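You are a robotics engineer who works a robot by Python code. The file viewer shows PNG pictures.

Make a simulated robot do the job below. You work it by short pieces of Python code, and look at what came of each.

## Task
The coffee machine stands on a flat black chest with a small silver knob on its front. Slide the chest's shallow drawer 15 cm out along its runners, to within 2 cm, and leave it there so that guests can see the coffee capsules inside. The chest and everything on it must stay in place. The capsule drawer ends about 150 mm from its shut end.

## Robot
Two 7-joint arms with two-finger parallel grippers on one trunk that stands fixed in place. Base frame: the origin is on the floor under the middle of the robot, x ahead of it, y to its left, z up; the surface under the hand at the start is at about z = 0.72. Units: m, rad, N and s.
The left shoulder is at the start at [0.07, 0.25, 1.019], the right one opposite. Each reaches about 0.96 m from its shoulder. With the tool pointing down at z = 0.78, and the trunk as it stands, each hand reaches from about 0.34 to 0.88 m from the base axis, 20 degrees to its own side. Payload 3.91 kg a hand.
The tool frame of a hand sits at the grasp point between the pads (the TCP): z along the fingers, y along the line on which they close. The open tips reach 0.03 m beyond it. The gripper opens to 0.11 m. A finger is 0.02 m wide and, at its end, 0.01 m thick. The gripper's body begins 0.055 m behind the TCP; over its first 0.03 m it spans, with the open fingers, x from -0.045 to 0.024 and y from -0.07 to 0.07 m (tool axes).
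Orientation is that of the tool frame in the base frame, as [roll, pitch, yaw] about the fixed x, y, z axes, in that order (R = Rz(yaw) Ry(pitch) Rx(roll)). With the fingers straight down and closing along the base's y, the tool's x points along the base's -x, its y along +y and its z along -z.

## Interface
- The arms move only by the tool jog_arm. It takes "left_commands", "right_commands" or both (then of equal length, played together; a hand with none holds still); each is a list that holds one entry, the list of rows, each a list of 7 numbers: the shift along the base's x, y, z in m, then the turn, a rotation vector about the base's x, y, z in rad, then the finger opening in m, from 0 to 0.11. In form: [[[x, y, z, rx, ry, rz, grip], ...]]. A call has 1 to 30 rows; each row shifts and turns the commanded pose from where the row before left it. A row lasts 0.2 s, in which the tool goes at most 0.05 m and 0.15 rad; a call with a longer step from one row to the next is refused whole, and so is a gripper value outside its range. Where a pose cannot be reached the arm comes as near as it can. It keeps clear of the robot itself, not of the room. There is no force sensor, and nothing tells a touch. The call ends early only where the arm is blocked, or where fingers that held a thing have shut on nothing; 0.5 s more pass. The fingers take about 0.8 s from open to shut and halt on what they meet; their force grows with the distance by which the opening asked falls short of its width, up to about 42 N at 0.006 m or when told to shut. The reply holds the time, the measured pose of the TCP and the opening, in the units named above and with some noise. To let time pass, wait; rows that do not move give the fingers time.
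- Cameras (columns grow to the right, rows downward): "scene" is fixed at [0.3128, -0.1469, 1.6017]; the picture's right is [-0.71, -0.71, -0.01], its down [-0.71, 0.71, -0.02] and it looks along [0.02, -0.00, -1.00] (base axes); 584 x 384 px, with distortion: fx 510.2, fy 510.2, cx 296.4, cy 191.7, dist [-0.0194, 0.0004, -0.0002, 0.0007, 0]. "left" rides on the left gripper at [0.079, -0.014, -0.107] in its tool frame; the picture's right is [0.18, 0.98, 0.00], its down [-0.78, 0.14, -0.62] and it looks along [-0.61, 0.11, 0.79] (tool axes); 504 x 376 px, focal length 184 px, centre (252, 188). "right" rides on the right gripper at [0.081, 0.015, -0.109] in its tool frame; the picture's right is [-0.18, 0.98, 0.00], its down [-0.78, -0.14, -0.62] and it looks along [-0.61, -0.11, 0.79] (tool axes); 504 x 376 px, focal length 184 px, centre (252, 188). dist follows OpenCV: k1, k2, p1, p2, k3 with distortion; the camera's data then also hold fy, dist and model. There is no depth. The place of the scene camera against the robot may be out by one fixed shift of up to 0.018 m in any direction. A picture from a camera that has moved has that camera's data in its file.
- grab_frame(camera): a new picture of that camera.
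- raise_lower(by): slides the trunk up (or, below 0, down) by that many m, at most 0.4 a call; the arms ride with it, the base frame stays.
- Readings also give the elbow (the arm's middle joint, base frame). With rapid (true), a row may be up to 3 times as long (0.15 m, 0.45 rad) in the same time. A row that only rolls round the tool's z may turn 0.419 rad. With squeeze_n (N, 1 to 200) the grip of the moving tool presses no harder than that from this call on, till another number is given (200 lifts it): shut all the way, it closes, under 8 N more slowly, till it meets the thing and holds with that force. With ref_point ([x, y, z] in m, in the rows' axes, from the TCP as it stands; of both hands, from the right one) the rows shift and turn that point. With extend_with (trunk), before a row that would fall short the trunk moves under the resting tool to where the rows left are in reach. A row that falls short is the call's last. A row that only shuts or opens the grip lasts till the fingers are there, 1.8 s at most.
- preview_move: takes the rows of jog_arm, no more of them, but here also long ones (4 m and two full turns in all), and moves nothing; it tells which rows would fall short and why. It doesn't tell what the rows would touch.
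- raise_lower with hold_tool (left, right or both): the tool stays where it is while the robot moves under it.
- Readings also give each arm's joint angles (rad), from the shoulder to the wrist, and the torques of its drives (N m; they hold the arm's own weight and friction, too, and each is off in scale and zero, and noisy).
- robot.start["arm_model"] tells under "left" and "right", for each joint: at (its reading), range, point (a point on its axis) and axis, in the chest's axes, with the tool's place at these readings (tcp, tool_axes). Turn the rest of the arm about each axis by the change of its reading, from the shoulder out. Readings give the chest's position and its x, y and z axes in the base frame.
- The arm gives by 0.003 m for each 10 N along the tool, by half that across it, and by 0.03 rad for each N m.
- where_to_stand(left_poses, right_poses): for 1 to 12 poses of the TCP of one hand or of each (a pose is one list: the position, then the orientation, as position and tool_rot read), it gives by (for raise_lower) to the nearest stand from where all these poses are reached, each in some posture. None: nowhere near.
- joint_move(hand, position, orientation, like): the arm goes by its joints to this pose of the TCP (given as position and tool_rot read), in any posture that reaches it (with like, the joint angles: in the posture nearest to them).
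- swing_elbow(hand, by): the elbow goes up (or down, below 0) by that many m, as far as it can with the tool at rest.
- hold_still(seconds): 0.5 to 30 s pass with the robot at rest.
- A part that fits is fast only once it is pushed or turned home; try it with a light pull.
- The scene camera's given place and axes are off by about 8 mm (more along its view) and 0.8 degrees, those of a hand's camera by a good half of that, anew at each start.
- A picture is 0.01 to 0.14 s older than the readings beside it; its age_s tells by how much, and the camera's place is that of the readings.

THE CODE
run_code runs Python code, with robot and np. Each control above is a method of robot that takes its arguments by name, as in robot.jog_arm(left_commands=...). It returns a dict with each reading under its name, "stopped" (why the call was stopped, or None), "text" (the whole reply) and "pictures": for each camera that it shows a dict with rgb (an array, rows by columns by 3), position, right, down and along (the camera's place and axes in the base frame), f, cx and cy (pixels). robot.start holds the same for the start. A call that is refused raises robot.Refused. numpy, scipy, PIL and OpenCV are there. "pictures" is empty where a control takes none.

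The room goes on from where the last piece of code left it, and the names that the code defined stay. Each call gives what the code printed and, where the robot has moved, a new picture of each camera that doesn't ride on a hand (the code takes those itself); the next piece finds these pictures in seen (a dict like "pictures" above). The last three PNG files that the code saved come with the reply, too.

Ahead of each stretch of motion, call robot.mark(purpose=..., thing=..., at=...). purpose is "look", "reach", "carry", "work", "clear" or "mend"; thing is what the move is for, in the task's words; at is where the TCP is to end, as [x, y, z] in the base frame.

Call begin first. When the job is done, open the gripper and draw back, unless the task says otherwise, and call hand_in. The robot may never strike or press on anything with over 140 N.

Request:
begin()

```text
The code runs in /workdir/runs/start0.
time: 0.0
left_position: [0.4988, -0.0296, 1.0072]
left_tool_rot: [3.14, -0.002, -3.142]
left_opening: 0.1101
left_joint angles: [1.602, 0.182, -1.127, 1.695, 1.662, -2.011, 1.541]
left_joint torques: [23.81, 1.57, 9.69, -1.3, 0.19, 0.08, -0.06]
left_elbow: [0.4646, 0.3066, 1.0412]
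right_position: [0.4308, -0.3701, 0.9781]
right_tool_rot: [3.141, -0.001, -3.139]
right_opening: 0.1098
right_joint angles: [1.414, 1.246, -0.925, 2.143, 1.808, -2.011, 0.934]
right_joint torques: [15.36, 3.67, 7.02, -2.79, -0.04, -0.25, -0.09]
right_elbow: [0.2109, -0.6273, 1.0073]
trunk travel left (down, up): [-0.454, 0.486]
chest position: [0.0039, -0.0022, 1.0181]
chest axes: [[1.0, 0.0, -0.0036], [0.0, 1.0, 0.0016], [0.0036, -0.0016, 1.0]]
at 0 s; pictures: scene
```

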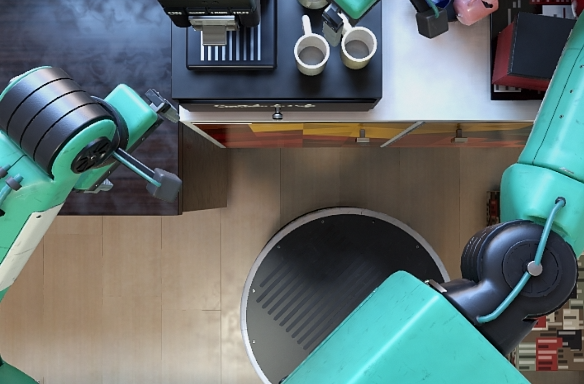

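```python
from PIL import Image
import json
print(robot.start.keys())
print(robot.start['text'])
print(robot.start['arm_model'])
P={}
for c in ['scene','left','right']:
    r=robot.grab_frame(camera=c)
    p=r['pictures'][c]; P[c]=p
    print(c,{k:v for k,v in p.items() if k!='rgb'})
    im=Image.fromarray(p['rgb']); im.resize((im.width*2,im.height*2),Image.LANCZOS).save(c+'.png')
```

```text
dict_keys(['stopped', 'text', 'time', 'left_position', 'left_tool_rot', 'left_opening', 'left_joint angles', 'left_joint torques', 'left_elbow', 'right_position', 'right_tool_rot', 'right_opening', 'right_joint angles', 'right_joint torques', 'right_elbow', 'trunk travel left (down, up)', 'chest position', 'chest axes', 'pictures', 'arm_model'])
time: 0.0
left_position: [0.4988, -0.0296, 1.0072]
left_tool_rot: [3.14, -0.002, -3.142]
left_opening: 0.1101
left_joint angles: [1.602, 0.182, -1.127, 1.695, 1.662, -2.011, 1.541]
left_joint torques: [23.81, 1.57, 9.69, -1.3, 0.19, 0.08, -0.06]
left_elbow: [0.4646, 0.3066, 1.0412]
right_position: [0.4308, -0.3701, 0.9781]
right_tool_rot: [3.141, -0.001, -3.139]
right_opening: 0.1098
right_joint angles: [1.414, 1.246, -0.925, 2.143, 1.808, -2.011, 0.934]
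right_joint torques: [15.36, 3.67, 7.02, -2.79, -0.04, -0.25, -0.09]
right_elbow: [0.2109, -0.6273, 1.0073]
trunk travel left (down, up): [-0.454, 0.486]
chest position: [0.0039, -0.0022, 1.0181]
chest axes: [[1.0, 0.0, -0.0036], [0.0, 1.0, 0.0016], [0.0036, -0.0016, 1.0]]
{'left': {'at': [1.60221, 0.18169, -1.12731, 1.69524, 1.66155, -2.01114, 1.54025], 'range': [[-1.15192, 2.96706], [-0.40143, 2.56563], [-2.56563, 2.56563], [0.03491, 2.51327], [-2.86234, 2.86234], [-2.00713, 2.00713], [-3.00197, 3.00197]], 'point': [[0.0664, 0.176, 0.0003], [0.0664, 0.2516, 0.0002], [0.1843, 0.2733, 0.0043], [0.4625, 0.3061, 0.0226], [0.4853, 0.2006, 0.075], [0.4916, -0.0267, 0.1828], [0.4919, -0.0268, 0.1278]], 'axis': [[0.0, -1.0, 0.0016], [-0.0351, 0.0016, 0.9994], [-0.9829, -0.1807, -0.0342], [0.1091, -0.4234, -0.8994], [-0.0249, 0.9033, -0.4283], [-0.9995, -0.0304, -0.0061], [-0.0062, 0.0021, 1.0]], 'slides': [False, False, False, False, False, False, False], 'tcp': [0.4927, -0.0271, -0.0072], 'tool_axes': [[-1.0, 0.0001, -0.0062], [0.0001, 1.0, -0.002], [0.0062, -0.0021, -1.0]]}, 'right': {'at': [1.41302, 1.24547, -0.92572, 2.14379, 1.80781, -2.01062, 0.9334], 'range': [[-1.15192, 2.96706], [-0.40143, 2.56563], [-2.56563, 2.56563], [0.03491, 2.51327], [-2.86234, 2.86234], [-2.00713, 2.00713], [-3.00197, 3.00197]], 'point': [[0.0664, -0.1728, 0.0008], [0.0664, -0.2484, 0.001], [0.1042, -0.3621, -0.0047], [0.2095, -0.6223, -0.0085], [0.2872, -0.5492, 0.0464], [0.4219, -0.3658, 0.1538], [0.4222, -0.3659, 0.0988]], 'axis': [[0.0, -1.0, 0.0016], [-0.1536, -0.0016, -0.9881], [0.3158, -0.9476, -0.0476], [-0.4402, -0.1908, 0.8774], [0.5351, 0.729, 0.427], [0.8043, -0.5942, 0.0067], [0.0061, -0.0029, -1.0]], 'slides': [False, False, False, False, False, False, False], 'tcp': [0.423, -0.3663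, -0.0362], 'tool_axes': [[-1.0, -0.001, -0.0061], [-0.001, 1.0, -0.0029], [0.0061, -0.0029, -1.0]]}}
scene {'position': array([ 0.3128, -0.1469,  1.6017]), 'right': array([-0.7071, -0.7071, -0.0095]), 'down': array([-0.7069,  0.7071, -0.0164]), 'along': array([ 0.0183, -0.0049, -0.9998]), 'f': 510.2, 'cx': 296.4, 'cy': 191.7, 'fy': 510.2, 'dist': array([-0.0194,  0.0004, -0.0002,  0.0007,  0.    ]), 'model': 'radial', 'age_s': 0.065}
left {'position': array([ 0.4204, -0.0435,  1.1159]), 'right': array([-0.178 ,  0.984 ,  0.0016]), 'down': array([0.7755, 0.1393, 0.6157]), 'along': array([ 0.6057,  0.1109, -0.788 ]), 'f': 183.8, 'cx': 252.0, 'cy': 188.0, 'age_s': 0.042}
right {'position': array([ 0.348 , -0.3547,  1.0873]), 'right': array([ 0.1761,  0.9844, -0.    ]), 'down': array([ 0.7783, -0.1392,  0.6124]), 'along': array([ 0.6028, -0.1079, -0.7905]), 'f': 183.8, 'cx': 252.0, 'cy': 188.0, 'age_s': 0.035}
at 0 s; pictures: scene.png, left.png, right.png
```

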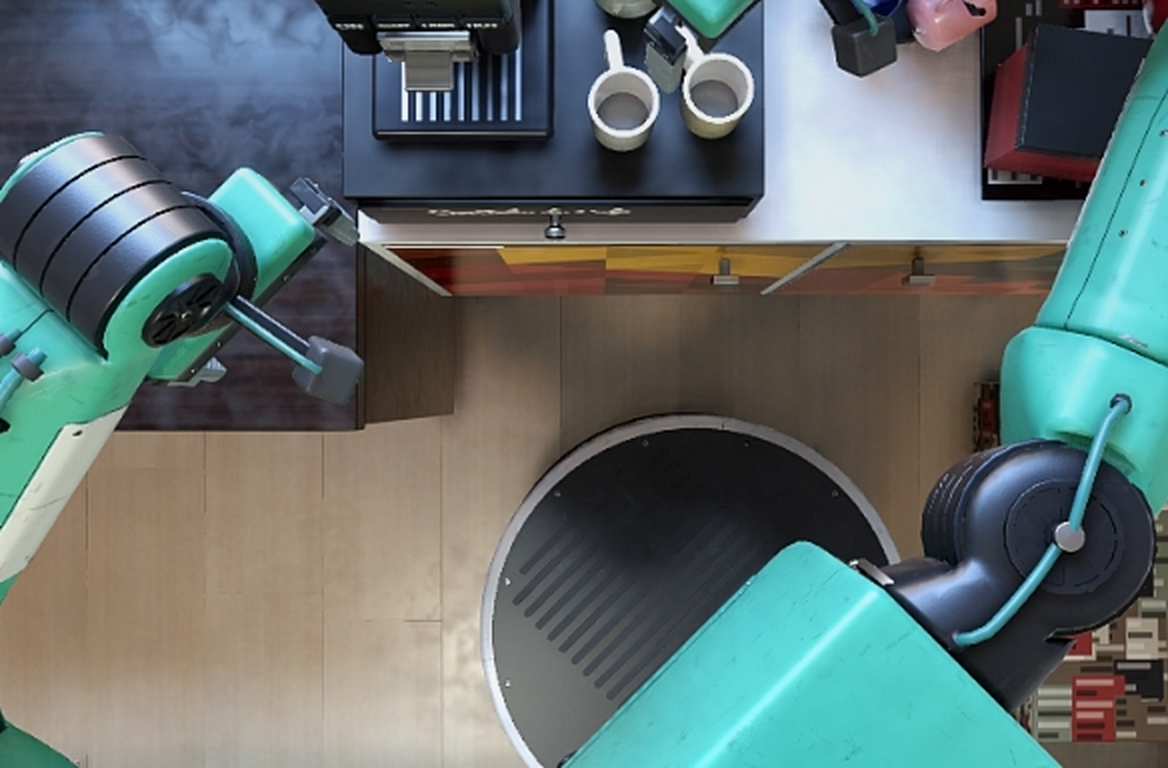

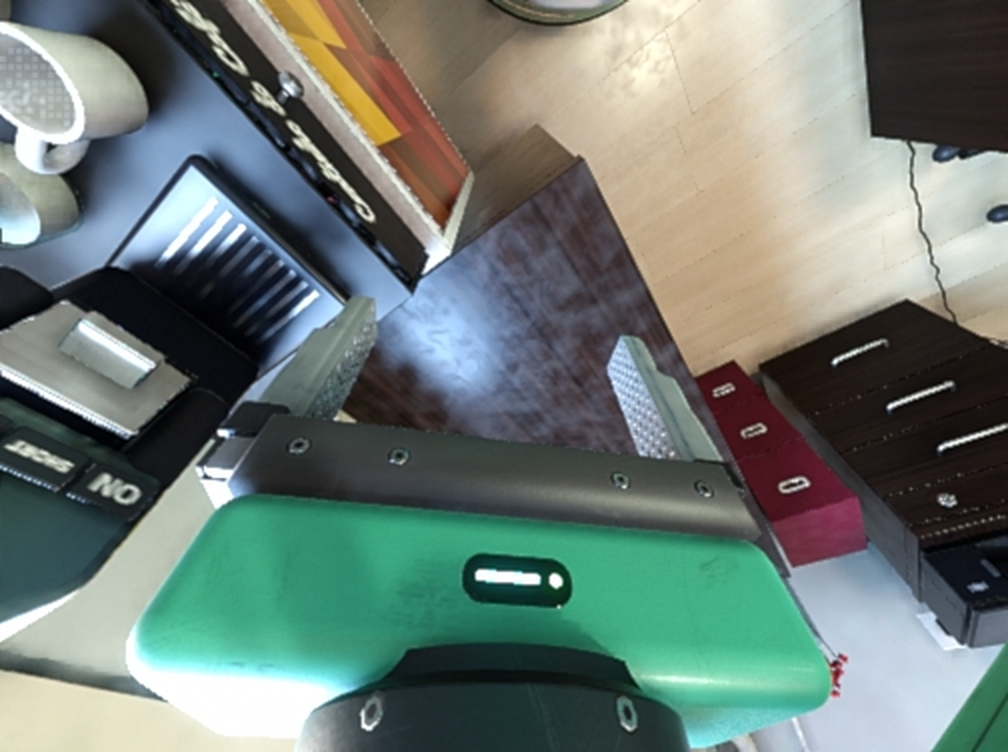

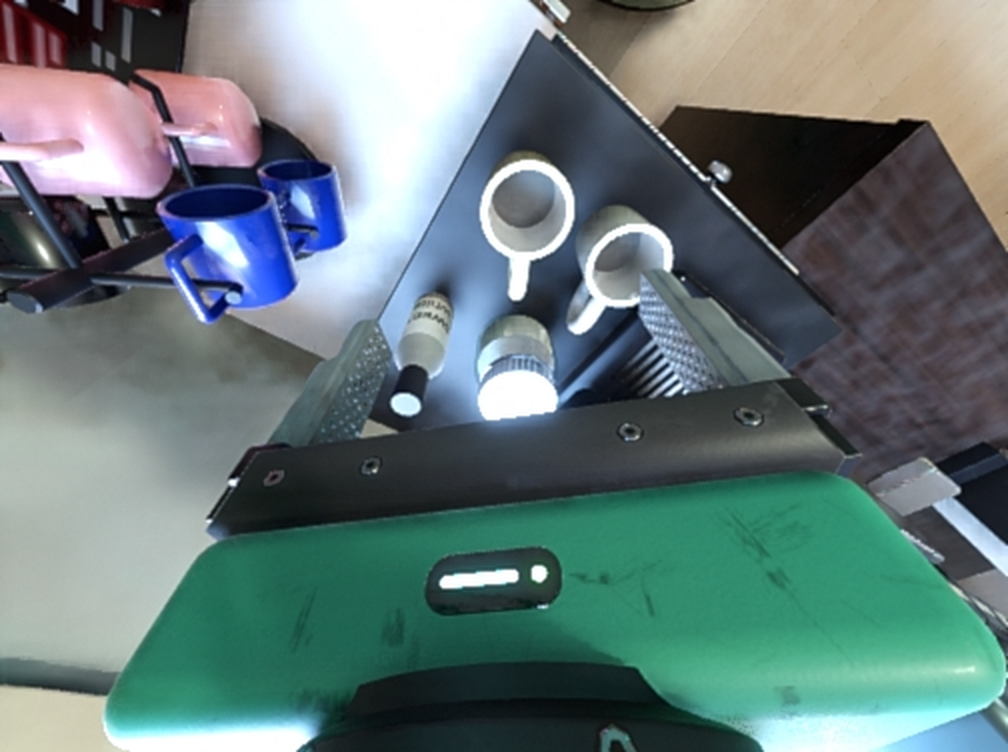

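```python
import cv2
def ray(p,u,v):
    if 'dist' in p:
        K=np.array([[p['f'],0,p['cx']],[0,p.get('fy',p['f']),p['cy']],[0,0,1]])
        x,y=cv2.undistortPoints(np.array([[[u,v]]],float),K,np.array(p['dist']))[0,0]
    else:
        x,y=(u-p['cx'])/p['f'],(v-p['cy'])/p['f']
    d=x*np.array(p['right'])+y*np.array(p['down'])+np.array(p['along'])
    return np.array(p['position']),d/np.linalg.norm(d)
def proj(p,X):
    d=np.array(X)-p['position']; x=d@p['right']/(d@p['along']); y=d@p['down']/(d@p['along'])
    if 'dist' in p:
        k1,k2,p1,p2,k3=p['dist']; r2=x*x+y*y; s=1+k1*r2+k2*r2*r2
        x,y=x*s+2*p1*x*y+p2*(r2+2*x*x), y*s+p1*(r2+2*y*y)+2*p2*x*y
    return np.array([p['cx']+p['f']*x,p['cy']+p['f']*y])
def tri(rs):
    A=np.zeros((3,3));b=np.zeros(3)
    for o,d in rs:
        M=np.eye(3)-np.outer(d,d);A+=M;b+=M@o
    X=np.linalg.solve(A,b)
    return X,[np.linalg.norm(np.cross(X-o,d)) for o,d in rs]
def atz(p,u,v,z):
    o,d=ray(p,u,v); return o+d*(z-o[2])/d[2]
def crop(p,u0,v0,u1,v1,s,name,gamma=1):
    a=p['rgb'][v0:v1,u0:u1]
    a=(255*(a/255.)**gamma).astype(np.uint8)
    Image.fromarray(a).resize(((u1-u0)*s,(v1-v0)*s),Image.BICUBIC).save(name)
crop(P['scene'],160,60,400,160,5,'a.png',0.6)
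crop(P['left'],70,0,250,160,6,'b.png',0.7)
crop(P['right'],250,0,440,200,5,'c.png',0.7)
print(tri([ray(P['scene'],277.5,115.5),ray(P['left'],145,42.5),ray(P['right'],360,86)]))
```

```text
(array([ 0.43690514, -0.20590425,  0.76669235]), [np.float64(0.011680064926007467), np.float64(0.01110734362051942), np.float64(0.012882519372347514)])
at 0 s; pictures: a.png, b.png, c.png
```

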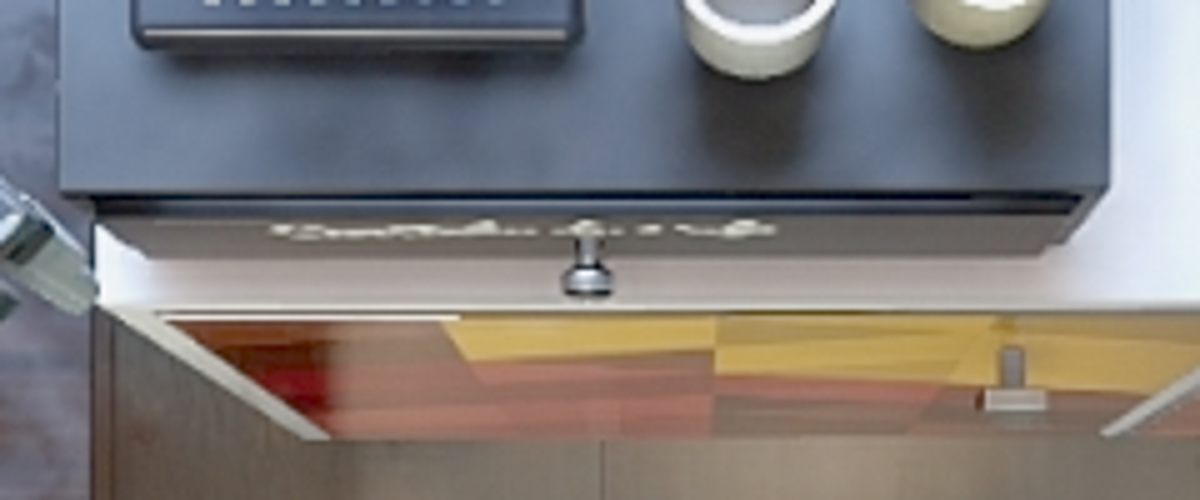

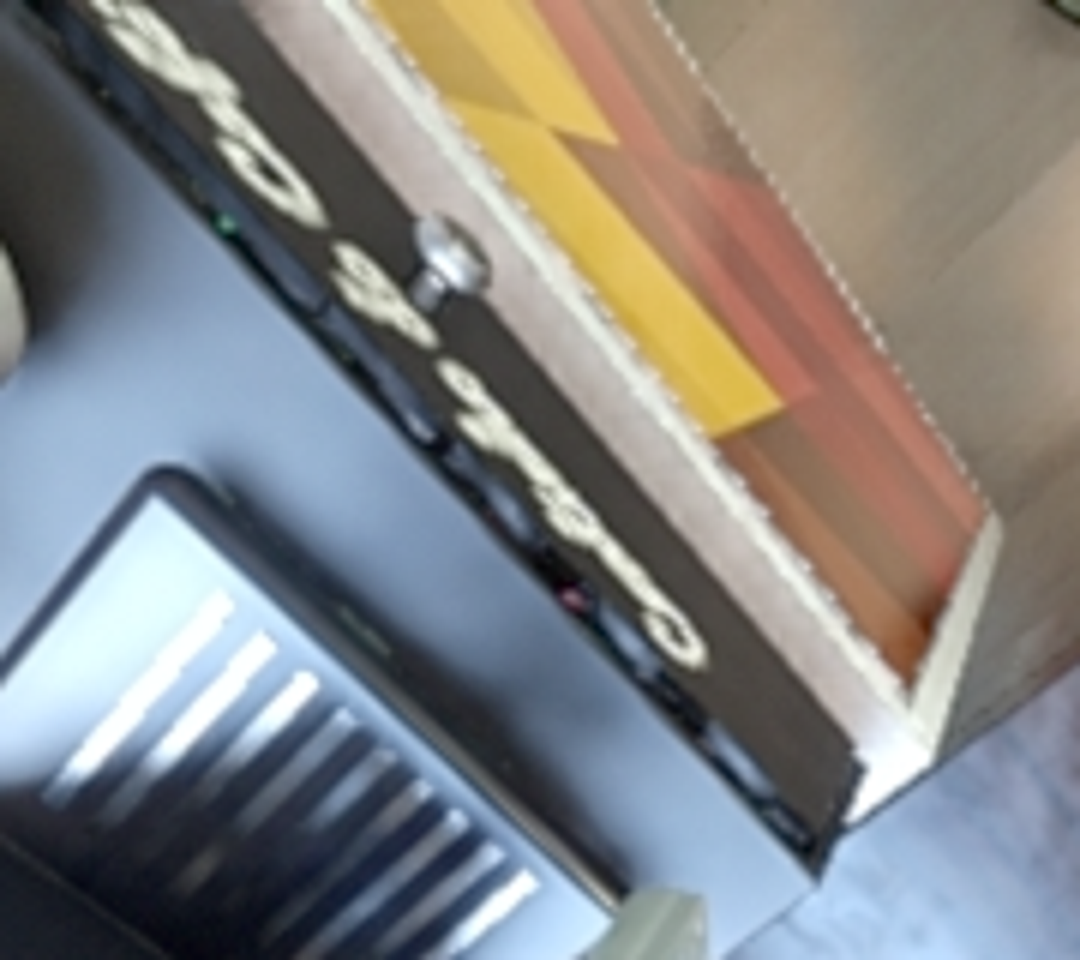

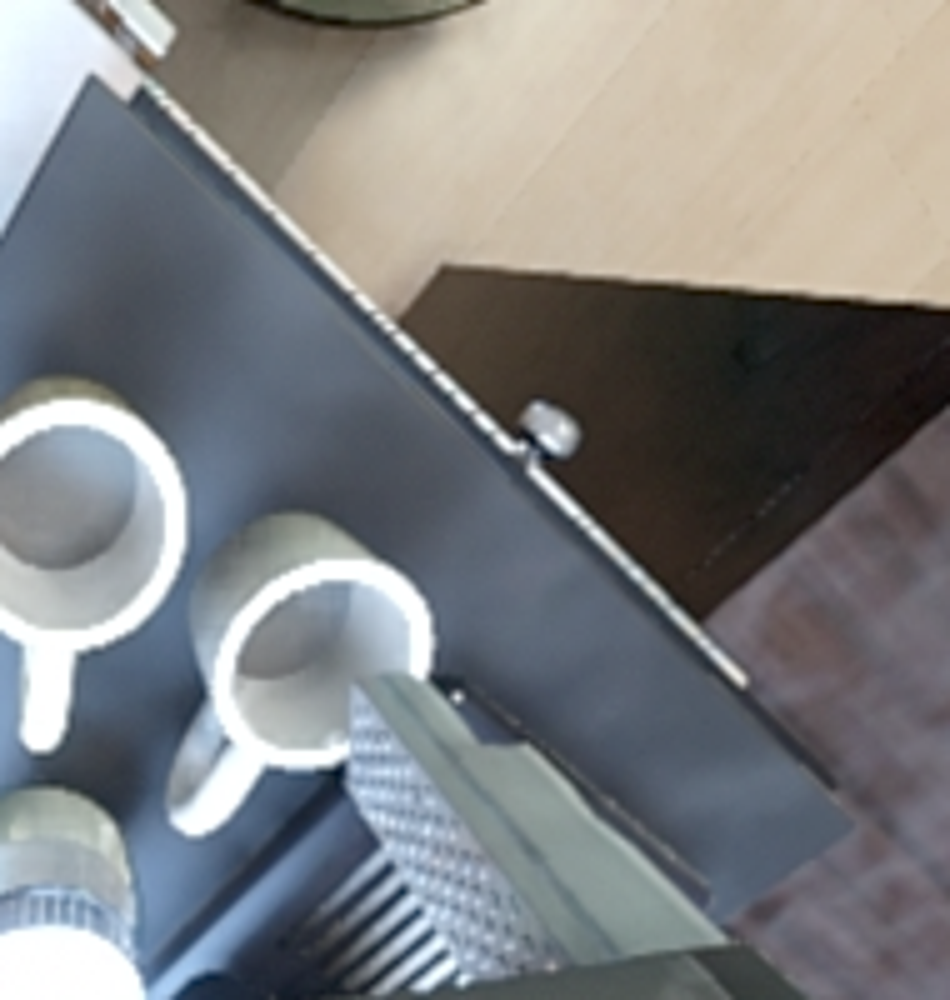

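```python
S,L,R=P['scene'],P['left'],P['right']
print('knob LR',tri([ray(L,145.3,42.8),ray(R,360.2,86)]))
print('corner LR',tri([ray(L,206.3,147.3),ray(R,420.6,165.6)]))
print('corner LRS',tri([ray(L,206.3,147.3),ray(R,420.6,165.6),ray(S,172.4,98.4)]))
print('corner2 RS',tri([ray(R,268.4,14.6),ray(S,382,98)]))
for z in [0.74,0.76,0.78,0.8]:
    print(z,'knob',atz(S,277.5,116,z),atz(L,145.3,42.8,z),atz(R,360.2,86,z))
    a,b=atz(S,172.4,98.4,z),atz(S,382,98,z); print('  S',a,b,np.linalg.norm(a-b),np.degrees(np.arctan2(*(a-b)[1::-1])))
    a,b=atz(R,420.6,165.6,z),atz(R,268.4,14.6,z); print('  R',a,b,np.linalg.norm(a-b),np.degrees(np.arctan2(*(a-b)[1::-1])))
    a,b=atz(L,206.3,147.3,z),atz(L,70,3.5,z); print('  L',a,b,np.degrees(np.arctan2(*(a-b)[1::-1])))
im=S['rgb'].copy(); im=cv2.resize(im,None,fx=2,fy=2,interpolation=cv2.INTER_CUBIC)
for X in [L['position'],R['position']]+[np.array(robot.start[h+'_position'])+[0,s*0.06,-0.03] for h in['left','right'] for s in (1,-1)]+[[0,0,0]]:
    q=proj(S,X)*2; cv2.circle(im,(int(q[0]),int(q[1])),4,(255,0,0),1)
Image.fromarray(im).save('a.png')
```

```text
knob LR (array([ 0.4369513 , -0.19857142,  0.76362707]), [np.float64(0.010235417506269192), np.float64(0.010235417506269188)])
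corner LR (array([ 0.56911518, -0.09539248,  0.81297434]), [np.float64(0.007201549399913946), np.float64(0.007201549399914021)])
corner LRS (array([ 0.56528341, -0.10449254,  0.81827911]), [np.float64(0.011735805520269794), np.float64(0.008864408779006395), np.float64(0.012625498864263293)])
corner2 RS (array([ 0.33184294, -0.33551891,  0.86299721]), [np.float64(0.002966950719707444), np.float64(0.0029669507197074784)])
0.74 knob [ 0.44196324 -0.21918927  0.74      ] [ 0.44881268 -0.21161841  0.74      ] [ 0.43235494 -0.18606644  0.74      ]
  S [ 0.59014541 -0.114151    0.74      ] [ 0.33827968 -0.3657636   0.74      ] 0.3560129752719839 44.97119396174382
  R [ 0.61675812 -0.02870772  0.74      ] [ 0.31861982 -0.32645931  0.74      ] 0.42135787468562363 44.96281711881812
  L [ 0.6147994  -0.11041208  0.74      ] [ 0.42133554 -0.31142439  0.74      ] 46.09624208559732
0.76 knob [ 0.43896537 -0.21751144  0.76      ] [ 0.44730097 -0.20267356  0.76      ] [ 0.42749719 -0.19577756  0.76      ]
  S [ 0.58370824 -0.1149111   0.76      ] [ 0.3376883  -0.36068379  0.76      ] 0.3477499376655784 44.971193961743815
  R [ 0.60128112 -0.04748067  0.76      ] [ 0.32031174 -0.32808561  0.76      ] 0.3970930964140645 44.96281711881812
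  L [ 0.60445626 -0.10685198  0.76      ] [ 0.42128577 -0.2971693   0.76      ] 46.09624208559731
0.78 knob [ 0.4359675  -0.21583361  0.78      ] [ 0.44578925 -0.19372871  0.78      ] [ 0.42263943 -0.20548868  0.78      ]
  S [ 0.57727107 -0.11567121  0.78      ] [ 0.33709692 -0.35560398  0.78      ] 0.3394869000591727 44.97119396174383
  R [ 0.58580412 -0.06625362  0.78      ] [ 0.32200366 -0.32971191  0.78      ] 0.3728283181425055 44.96281711881812
  L [ 0.59411311 -0.10329188  0.78      ] [ 0.42123599 -0.28291421  0.78      ] 46.096242085597304
0.8 knob [ 0.43296963 -0.21415578  0.8       ] [ 0.44427754 -0.18478386  0.8       ] [ 0.41778167 -0.21519979  0.8       ]
  S [ 0.5708339  -0.11643131  0.8       ] [ 0.33650554 -0.35052417  0.8       ] 0.3312238624527671 44.971193961743836
  R [ 0.57032712 -0.08502657  0.8       ] [ 0.32369558 -0.33133821  0.8       ] 0.34856353987094635 44.96281711881813
  L [ 0.58376997 -0.09973178  0.8       ] [ 0.42118621 -0.26865912  0.8       ] 46.0962420855973
at 0 s; pictures: a.png
```

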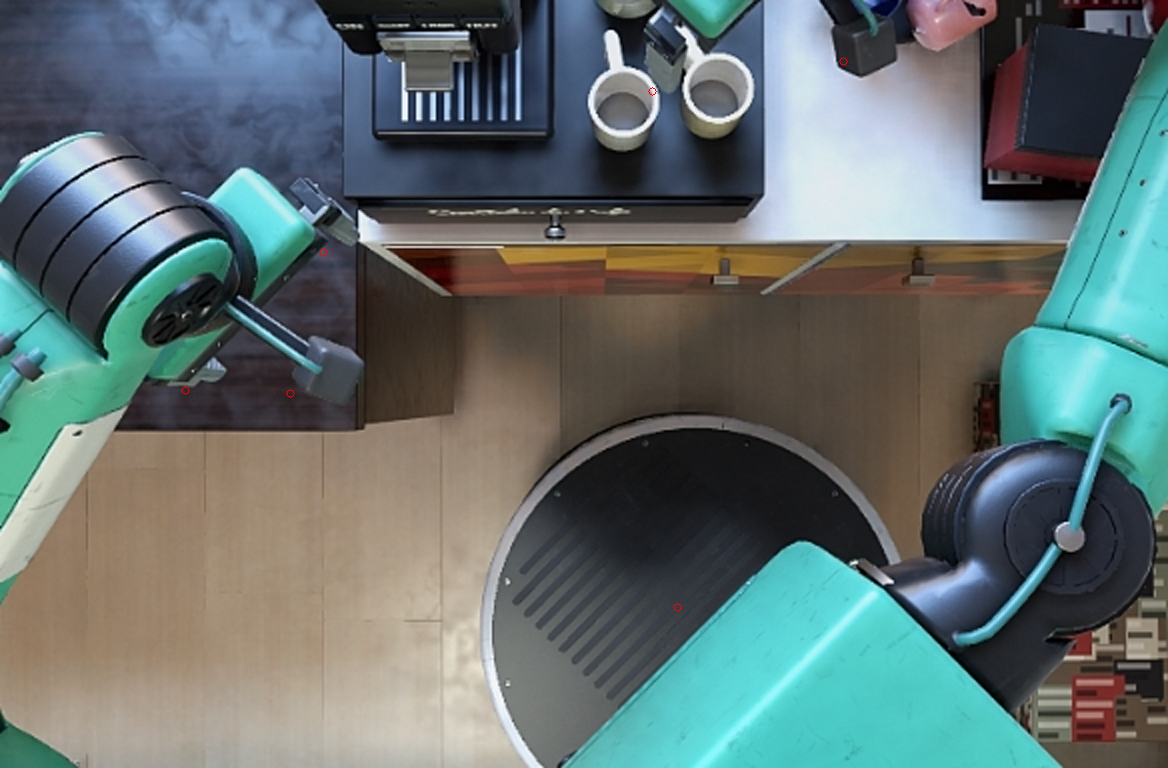

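```python
from scipy.spatial.transform import Rotation as Ro
def pose(r,h): return np.array(r[h+'_position']),Ro.from_euler('xyz',r[h+'_tool_rot']).as_matrix()
for h,p in (('left',L),('right',R)):
    t,M=pose(robot.start,h)
    s=4;u0,v0,u1,v1=90,120,440,280
    im=cv2.resize(p['rgb'][v0:v1,u0:u1],None,fx=s,fy=s,interpolation=cv2.INTER_CUBIC)
    for y in (-0.065,-0.055,0.055,0.065):
        for x in (-0.01,0.01):
            q=(proj(p,t+M@[x,y,0.03])-[u0,v0])*s
            cv2.circle(im,(int(q[0]),int(q[1])),3,(255,0,0),1)
    Image.fromarray(im).save(h+'.png')
crop(S,60,70,200,220,7,'a.png',0.7)
```

```text
at 0 s; pictures: left.png, right.png, a.png
```

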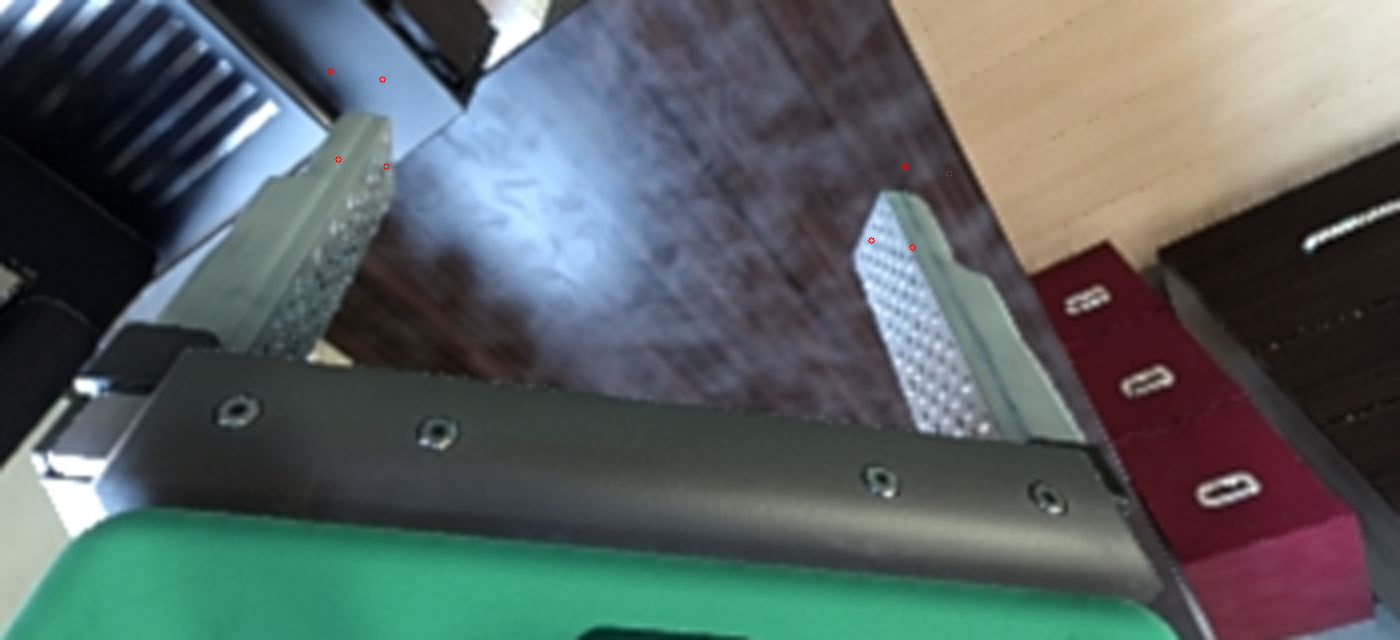

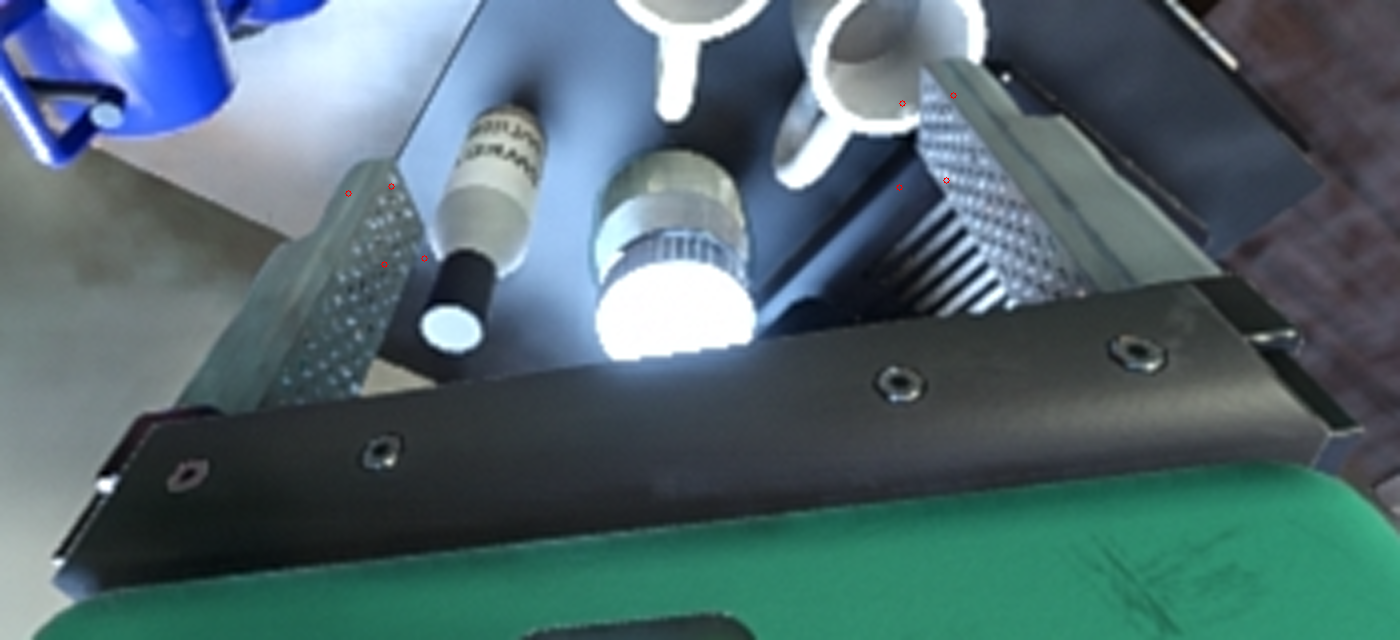

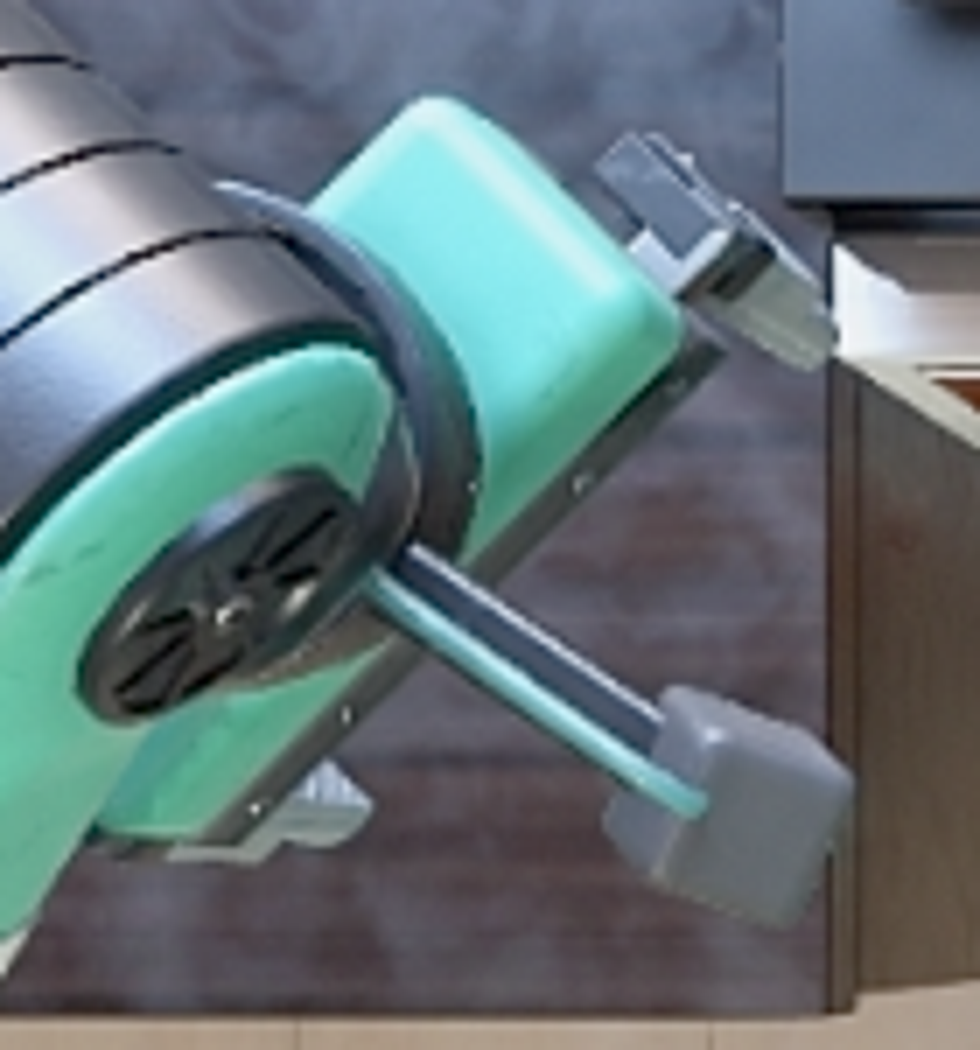

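```python
from scipy.optimize import least_squares
c4=lambda u,v:(90+u/4,120+v/4); c7=lambda u,v:(60+u/7,70+v/7)
TL,TR=pose(robot.start,'left'),pose(robot.start,'right')
def corr(p,d):
    B=np.array([p['right'],p['down'],p['along']]).T
    B2=B@Ro.from_rotvec(d[3:]).as_matrix()
    q=dict(p); q['position']=p['position']+B@d[:3]; q['right'],q['down'],q['along']=B2.T; return q
def toolpt(name,g):
    w,zt,sx,sz,sa,sb=g
    return {'t-+':[w,-.055,zt],'t--':[-w,-.055,zt],'t++':[w,.055,zt],'t+-':[-w,.055,zt],
      's1':[sx,-sb,sz],'s2':[sx,-sa,sz],'s3':[sx,sa,sz],'s4':[sx,sb,sz]}[name]
tobs=[('L',L,TL,n,c4(*q)) for n,q in {'t-+':(388,116),'t--':(395,187),'t++':(884,191),'t+-':(853,255),'s1':(238,411),'s2':(437,432),'s3':(881,481),'s4':(1048,497)}.items()]
tobs+=[('R',R,TR,n,c4(*q)) for n,q in {'t-+':(392,158),'t--':(424,228),'t++':(921,67),'t+-':(920,150),'s1':(187,474),'s2':(381,452),'s3':(899,384),'s4':(1137,352)}.items()]
tobs+=[('S',S,TL,n,c7(*q)) for n,q in {'s1':(677,388),'s2':(581,484),'s3':(346,714),'s4':(254,806),'t++':(374,803),'t-+':(812,370)}.items()]
wobs={'knob':[('L',L,(145.3,42.8)),('R',R,(360.2,86)),('S',S,(277.5,116.2))],
'c1':[('L',L,(206.3,147.3)),('R',R,(420.6,165.6)),('S',S,(172.2,98.4))],
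'c2':[('R',R,(268.4,14.6)),('S',S,(382,98))],
'tfloor':[('L',L,(268.5,62)),('R',R,(338.6,53)),('S',S,(227,206.5))],
'ttop':[('L',L,(291,78.5)),('R',R,(463,60.5)),('S',S,(179,215))],
'cc':[('L',L,(70+930/6,765/6)),('S',S,(179.5,121))]}
def solve():
    names=list(wobs)
    W0=[tri([ray(p,*q) for c,p,q in wobs[n]])[0] for n in names]
    x0=np.r_[np.zeros(18),[0.009,0.03,0.024,-0.06,0.03,0.055],np.ravel(W0)]
    def res(x):
        D={'L':x[:6],'R':x[6:12],'S':x[12:18]}; g=x[18:24]; W=x[24:].reshape(-1,3); r=[]
        for c,p,T,n,q in tobs: r+=list((proj(corr(p,D[c]),T[0]+T[1]@toolpt(n,g))-q)/(0.5 if n[0]=='s' else 1))
        for n,X in zip(names,W):
            for c,p,q in wobs[n]: r+=list((proj(corr(p,D[c]),X)-q)/0.7)
        for c in 'LR': r+=list(D[c][:3]/0.004)+list(D[c][3:]/0.007)
        r+=list(D['S'][:3]/0.012)+list(D['S'][3:]/0.012)
        r+=[(g[0]-0.009)/0.002,(g[1]-0.03)/0.001,(g[2]-0.024)/0.002]
        return np.array(r)
    s=least_squares(res,x0,x_scale=0.01); x=s.x
    sd=np.sqrt(np.diag(np.linalg.inv(s.jac.T@s.jac)))
    print('cost',s.cost,'max',abs(s.fun).max()); print(x[:18].reshape(3,6)); print(x[18:24])
    for i,n in enumerate(names): print(n,x[24+3*i:27+3*i],sd[24+3*i:27+3*i])
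    return {'L':x[:6],'R':x[6:12],'S':x[12:18]},dict(zip(names,x[24:].reshape(-1,3))),s
np.set_printoptions(precision=4,suppress=True,linewidth=150)
D,W,s=solve(); print(s.fun.round(1))
```

```text
cost 16.334067021272286 max 2.3086306554395652
[[ 0.0015 -0.0041 -0.0092  0.0019  0.0004  0.0075]
 [-0.0033  0.0059  0.0059 -0.0025  0.0072  0.0054]
 [-0.0077  0.0137 -0.0151 -0.0013 -0.0031 -0.003 ]]
[ 0.0092  0.0303  0.0222 -0.0613  0.0252  0.046 ]
knob [ 0.436  -0.2001  0.766 ] [0.0012 0.0009 0.0025]
c1 [ 0.5691 -0.098   0.813 ] [0.0016 0.001  0.0026]
c2 [ 0.3334 -0.3344  0.8083] [0.0011 0.0009 0.0061]
tfloor [ 0.4626  0.0569 -0.0116] [0.0048 0.0054 0.0215]
ttop [0.4549 0.0574 0.641 ] [0.0018 0.0022 0.0045]
cc [ 0.5592 -0.0748  0.7259] [0.0044 0.0014 0.0128]
[ 0.7  0.2 -0.3  0.7 -0.4  0.3  0.5  0.1 -0.6 -0.2  0.4  0.1  0.3 -0.5 -0.2  0.4  0.  -0.1 -0.1 -0.1  0.3 -0.  -0.5 -0.3  0.3  0.4 -0.4 -0.9  0.2
 -0.1 -0.1  0.8 -0.6  0.1 -0.3 -0.3  0.9 -0.4  0.1  0.4  0.   0.5 -0.9  1.   0.3 -0.2  0.2  0.8  0.7  0.3 -0.1  0.   0.3 -1.  -0.3 -0.8  0.1  0.2
  0.3  0.2 -0.3 -0.2  0.   0.4 -0.1  0.3  0.4  0.3 -0.  -0.4  0.1 -0.5 -0.2 -0.5 -0.4 -0.1  0.4 -1.  -2.3  0.3  0.1  1.1 -0.8  1.5  1.5 -0.4  1.
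  0.8 -0.6  1.1 -1.3 -0.1 -0.3 -0.2  0.1  0.3 -0.9]
at 0 s; pictures: none, as the robot has not moved
```

```python
K=W['knob'].copy(); n=np.array([-1,1,0])/2**.5; up=np.array([0,0,1.])
def Rt(th):
    th=np.radians(th); z=-n*np.sin(th)-up*np.cos(th); x=n*np.cos(th)-up*np.sin(th)
    return np.array([x,np.cross(z,x),z]).T
def row(p0,M0,p1,M1,g): return [float(v) for v in np.r_[p1-p0,Ro.from_matrix(M1@M0.T).as_rotvec(),g]]
for th in (10,20,30,45,60):
    M=Rt(th); G=K-0.019*M[:,2]; pre=G-0.055*M[:,2]; E=G+0.15*n; B=E-0.07*M[:,2]
    rows=[row(*TL,pre,M,0.045),row(pre,M,G,M,0.045),row(G,M,E,M,0.02),row(E,M,B,M,0.045)]
    print(th,robot.preview_move(left_commands=[rows])['text'])
```

```text
10 every row is in reach
20 every row is in reach
30 every row is in reach
45 left hand would fall short: row 4 (row 4: joint 4 at its end (1 is at the shoulder); short by 0.042 m and 0.0 rad; the last pose is in reach with the trunk moved by 0.1 m; with extend_with the robot looks for a place from which the rows are in reach)
60 left hand would fall short: row 4 (row 4: joint 4 at its end (1 is at the shoulder); short by 0.056 m and 0.0 rad; the last pose is in reach with the trunk moved by 0.15 m; with extend_with the robot looks for a place from which the rows are in reach)
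at 0 s; pictures: scene
```

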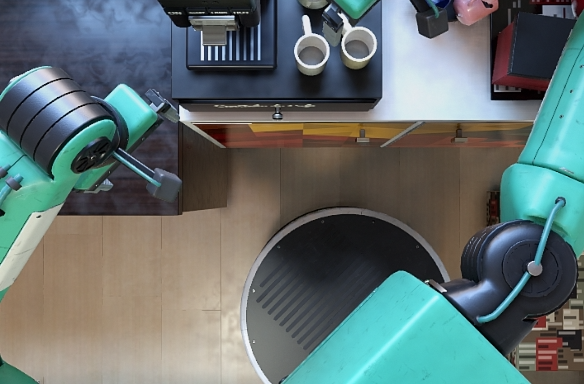

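```python
def path(p0,M0,g0,p1,M1,g1,N,ctrl=None):
    rv=Ro.from_matrix(M1@M0.T).as_rotvec(); rows=[]; pp=p0; sp=0
    c=(p0+p1)/2 if ctrl is None else ctrl
    for i in range(1,N+1):
        t=i/N; s=t*t*(3-2*t)
        p=(1-s)**2*p0+2*s*(1-s)*c+s*s*p1
        rows.append([float(v) for v in np.r_[p-pp,rv*(s-sp),min(0.11,max(0,g0+(g1-g0)*s))]]); pp=p; sp=s
    return rows
M=Rt(30); G=K-0.019*M[:,2]+0.001*n; pre=G-0.04*M[:,2]
rows=path(TL[0],TL[1],0.11,pre,M,0.045,13,ctrl=pre-0.08*M[:,2])
print(robot.preview_move(left_commands=[rows])['text'])
robot.mark(purpose='reach',thing='silver knob of the capsule drawer',at=G.tolist())
r=robot.jog_arm(left_commands=[rows]); print(r['text'],pre)
r1=robot.grab_frame(camera='left'); L1=r1['pictures']['left']; T1=pose(r1,'left')
print(proj(corr(L1,D['L']),K))
crop(L1,0,0,504,376,2,'a.png'); crop(L1,180,80,330,230,7,'b.png',0.7)
```

```text
every row is in reach
time: 3.8
left_position: [0.4148, -0.1781, 0.8188]
left_tool_rot: [3.14, 0.52, 2.357]
left_opening: 0.0463
left_joint angles: [1.593, 0.016, -1.674, 1.99, 1.045, -1.295, 1.286]
left_joint torques: [21.43, 1.18, 10.01, -0.65, -0.26, 0.1, -0.17]
left_elbow: [0.4705, 0.2354, 1.0248]
right_position: [0.4308, -0.3701, 0.9779]
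right_tool_rot: [3.139, -0.001, -3.139]
right_opening: 0.1098
right_joint angles: [1.417, 1.241, -0.923, 2.14, 1.813, -2.018, 0.935]
right_joint torques: [14.87, 3.57, 6.76, -2.95, 0.0, -0.25, -0.11]
right_elbow: [0.2145, -0.622, 1.008]
left joints allow a turn about the tool's z of: [4.189, -2.443]
trunk travel left (down, up): [-0.454, 0.486]
chest position: [0.0047, -0.0023, 1.0166]
chest axes: [[1.0, 0.0, -0.0033], [0.0, 1.0, 0.0019], [0.0033, -0.0019, 1.0]] [ 0.4144 -0.1786  0.8171]
Traceback (most recent call last):
  File "code7", line 15, in <module>
    r1=robot.grab_frame(camera='left'); L1=r1['pictures']['left']; T1=pose(r1,'left')
                                                                      ~~~~^^^^^^^^^^^
  File "code4", line 3, in pose
    def pose(r,h): return np.array(r[h+'_position']),Ro.from_euler('xyz',r[h+'_tool_rot']).as_matrix()
                                   ~^^^^^^^^^^^^^^^
KeyError: 'left_position'
at 4 s; pictures: scene
```

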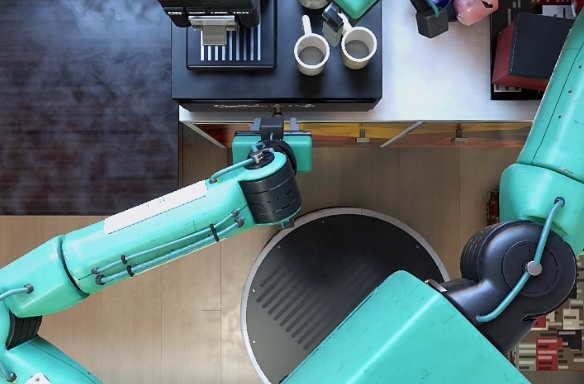

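```python
T1=pose(r,'left'); R1=robot.grab_frame(camera='right')['pictures']['right']
print(proj(corr(L1,D['L']),K))
crop(L1,0,0,504,376,2,'a.png'); crop(L1,180,80,330,230,7,'b.png',0.7); crop(R1,300,0,504,150,5,'c.png',0.7)
```

```text
[249.1097 153.6143]
at 4 s; pictures: a.png, b.png, c.png
```

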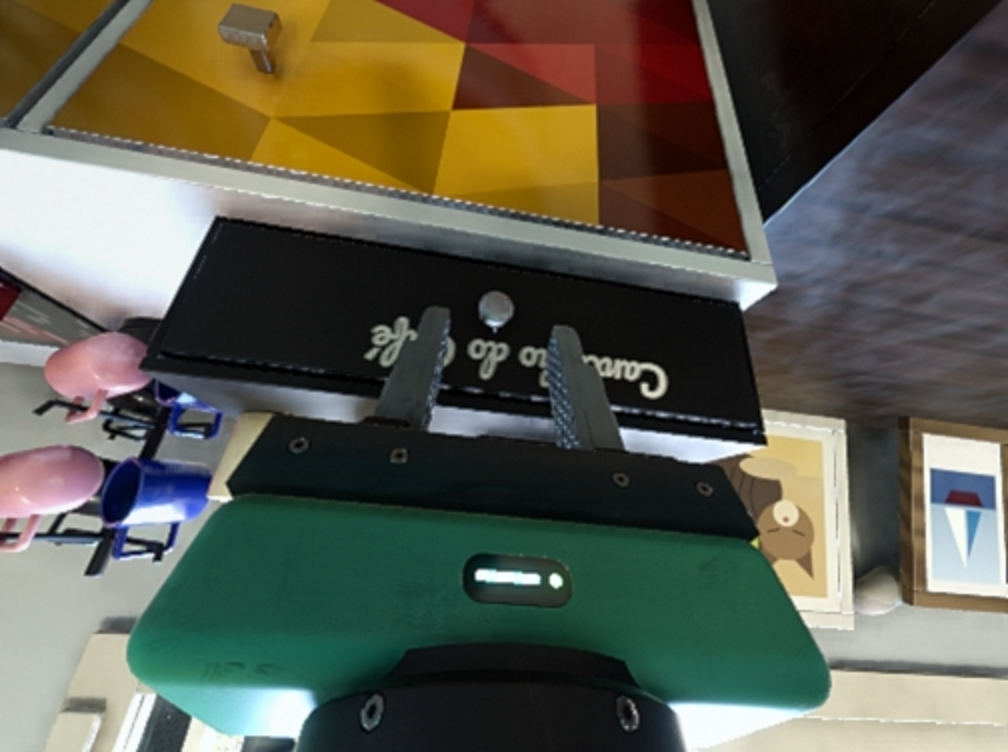

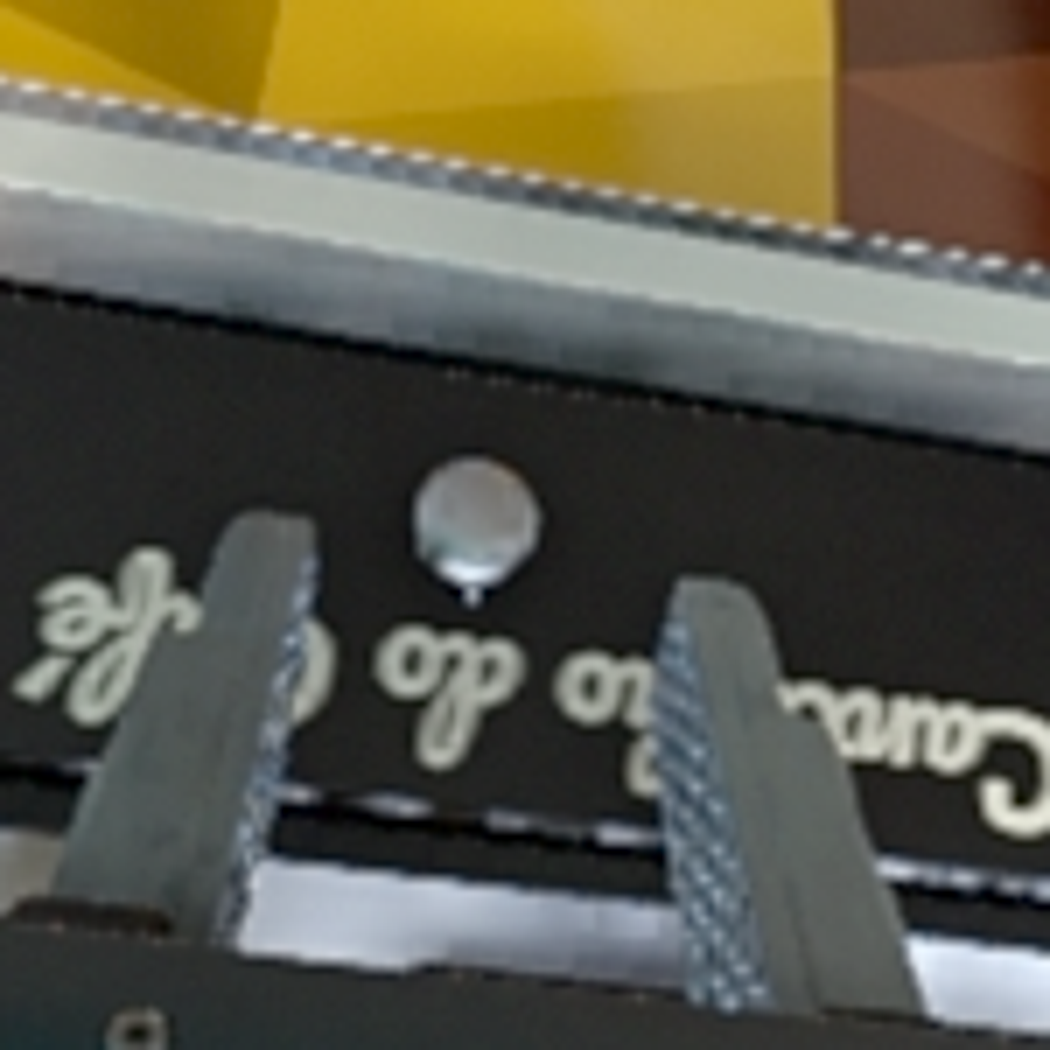

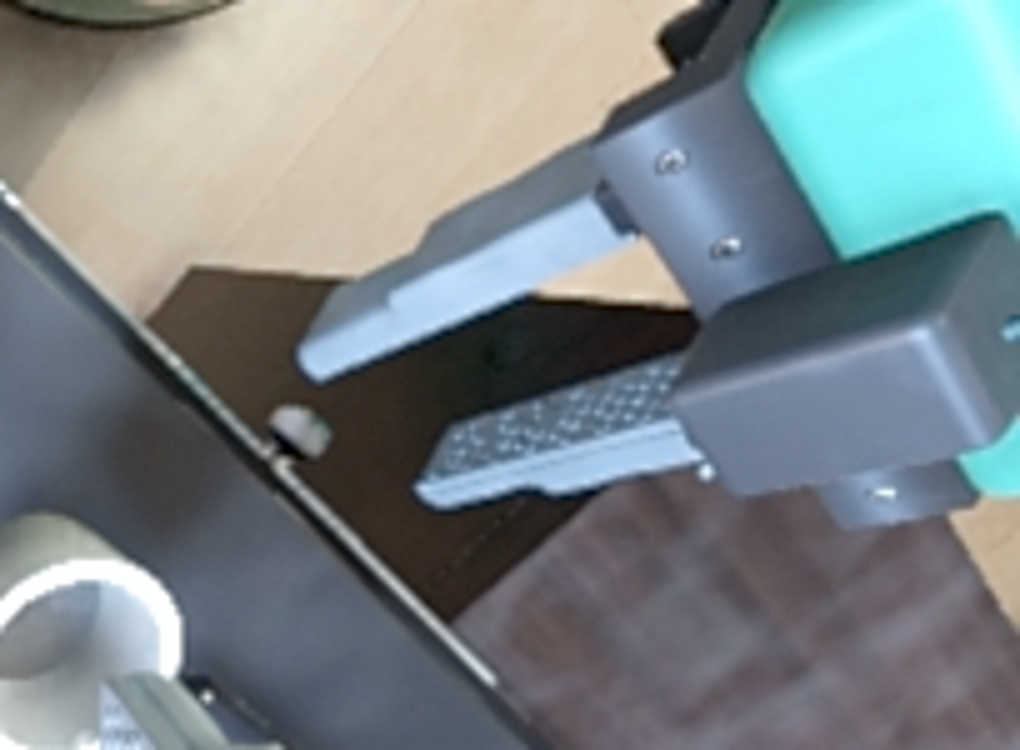

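```python
wobs['knob'].append(('L',L1,(248,154.9)))
wobs['c1'].append(('L',L1,(383.5,222)))
wobs['c2'].append(('L',L1,(69.5,184.5)))
wobs['cc'].append(('L',L1,(388.5,143)))
D,W,s=solve()
Rc=corr(R1,D['R'])
for y in (-0.0231,0.0231):
    for x in (-0.009,0.009): print(x,y,(proj(Rc,T1[0]+T1[1]@[x,y,0.03])-[300,0])*5)
K=W['knob'].copy()
# letter C on the drawer face
print('face',tri([ray(corr(L,D['L']),70+682/6,642/6),ray(corr(L1,D['L']),652/2,381/2)]))
F=tri([ray(corr(L,D['L']),70+682/6,642/6),ray(corr(L1,D['L']),652/2,381/2)])[0]
print((K-F)@n,(K-W['c1'])@n,(K-W['c2'])@n)
```

```text
cost 19.632265536353255 max 2.5869299238776557
[[ 0.0016 -0.0035 -0.0103  0.0039 -0.0006  0.0064]
 [-0.0033  0.0064  0.0049 -0.0015  0.0072  0.0055]
 [-0.0086  0.0146 -0.0179  0.0004 -0.0003 -0.0043]]
[ 0.0092  0.0299  0.0223 -0.0622  0.0253  0.0461]
knob [ 0.4352 -0.2008  0.7679] [0.0009 0.0008 0.0011]
c1 [ 0.5681 -0.0988  0.8153] [0.0012 0.0008 0.0012]
c2 [ 0.3334 -0.3348  0.817 ] [0.0007 0.0008 0.001 ]
tfloor [0.46   0.0525 0.0016] [0.0037 0.0045 0.0175]
ttop [0.4537 0.0559 0.6439] [0.0014 0.0018 0.0035]
cc [ 0.562  -0.0768  0.7164] [0.0018 0.001  0.0019]
-0.009 -0.0231 [327.045  376.2807]
0.009 -0.0231 [361.2236 316.9162]
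-0.009 0.0231 [423.0356 482.1247]
0.009 0.0231 [455.3663 426.7069]
face (array([ 0.5126, -0.144 ,  0.7886]), [np.float64(0.001419971469942669), np.float64(0.0014199714699426754)])
0.014533424706657385 0.021837230416495178 0.02276311168424144
at 4 s; pictures: none, as the robot has not moved
```

```python
G=K-0.018*M[:,2]+0.002*n
rows=path(T1[0],M,0.045,G,M,0.036,4)+[[0,0,0,0,0,0,0.0]]
robot.mark(purpose='reach',thing='silver knob of the capsule drawer',at=G.tolist())
r=robot.jog_arm(left_commands=[rows]); print(r['text'],G)
T2=pose(r,'left')
L2=robot.grab_frame(camera='left')['pictures']['left']; R2=robot.grab_frame(camera='right')['pictures']['right']
crop(L2,180,100,330,250,6,'b.png',0.7); crop(R2,250,0,504,200,4,'c.png',0.7)
```

```text
time: 5.4
left_position: [0.4265, -0.1942, 0.7826]
left_tool_rot: [3.141, 0.522, 2.355]
left_opening: 0.0173
left_joint angles: [1.534, -0.012, -1.723, 1.916, 0.981, -1.25, 1.265]
left_joint torques: [21.77, 1.24, 9.88, -1.45, -0.61, -0.23, -0.21]
left_elbow: [0.4677, 0.2221, 0.9983]
right_position: [0.4305, -0.3704, 0.978]
right_tool_rot: [3.139, -0.001, -3.139]
right_opening: 0.1098
right_joint angles: [1.419, 1.241, -0.923, 2.14, 1.813, -2.018, 0.935]
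right_joint torques: [15.3, 2.81, 6.88, -3.25, -0.02, -0.26, -0.1]
right_elbow: [0.2145, -0.622, 1.008]
left joints allow a turn about the tool's z of: [3.491, -2.443]
trunk travel left (down, up): [-0.454, 0.486]
chest position: [0.0045, -0.0025, 1.0165]
chest axes: [[1.0, -0.0001, -0.0031], [0.0001, 1.0, 0.0021], [0.0031, -0.0021, 1.0]] [ 0.4274 -0.193   0.7835]
at 5 s; pictures: scene, b.png, c.png
```

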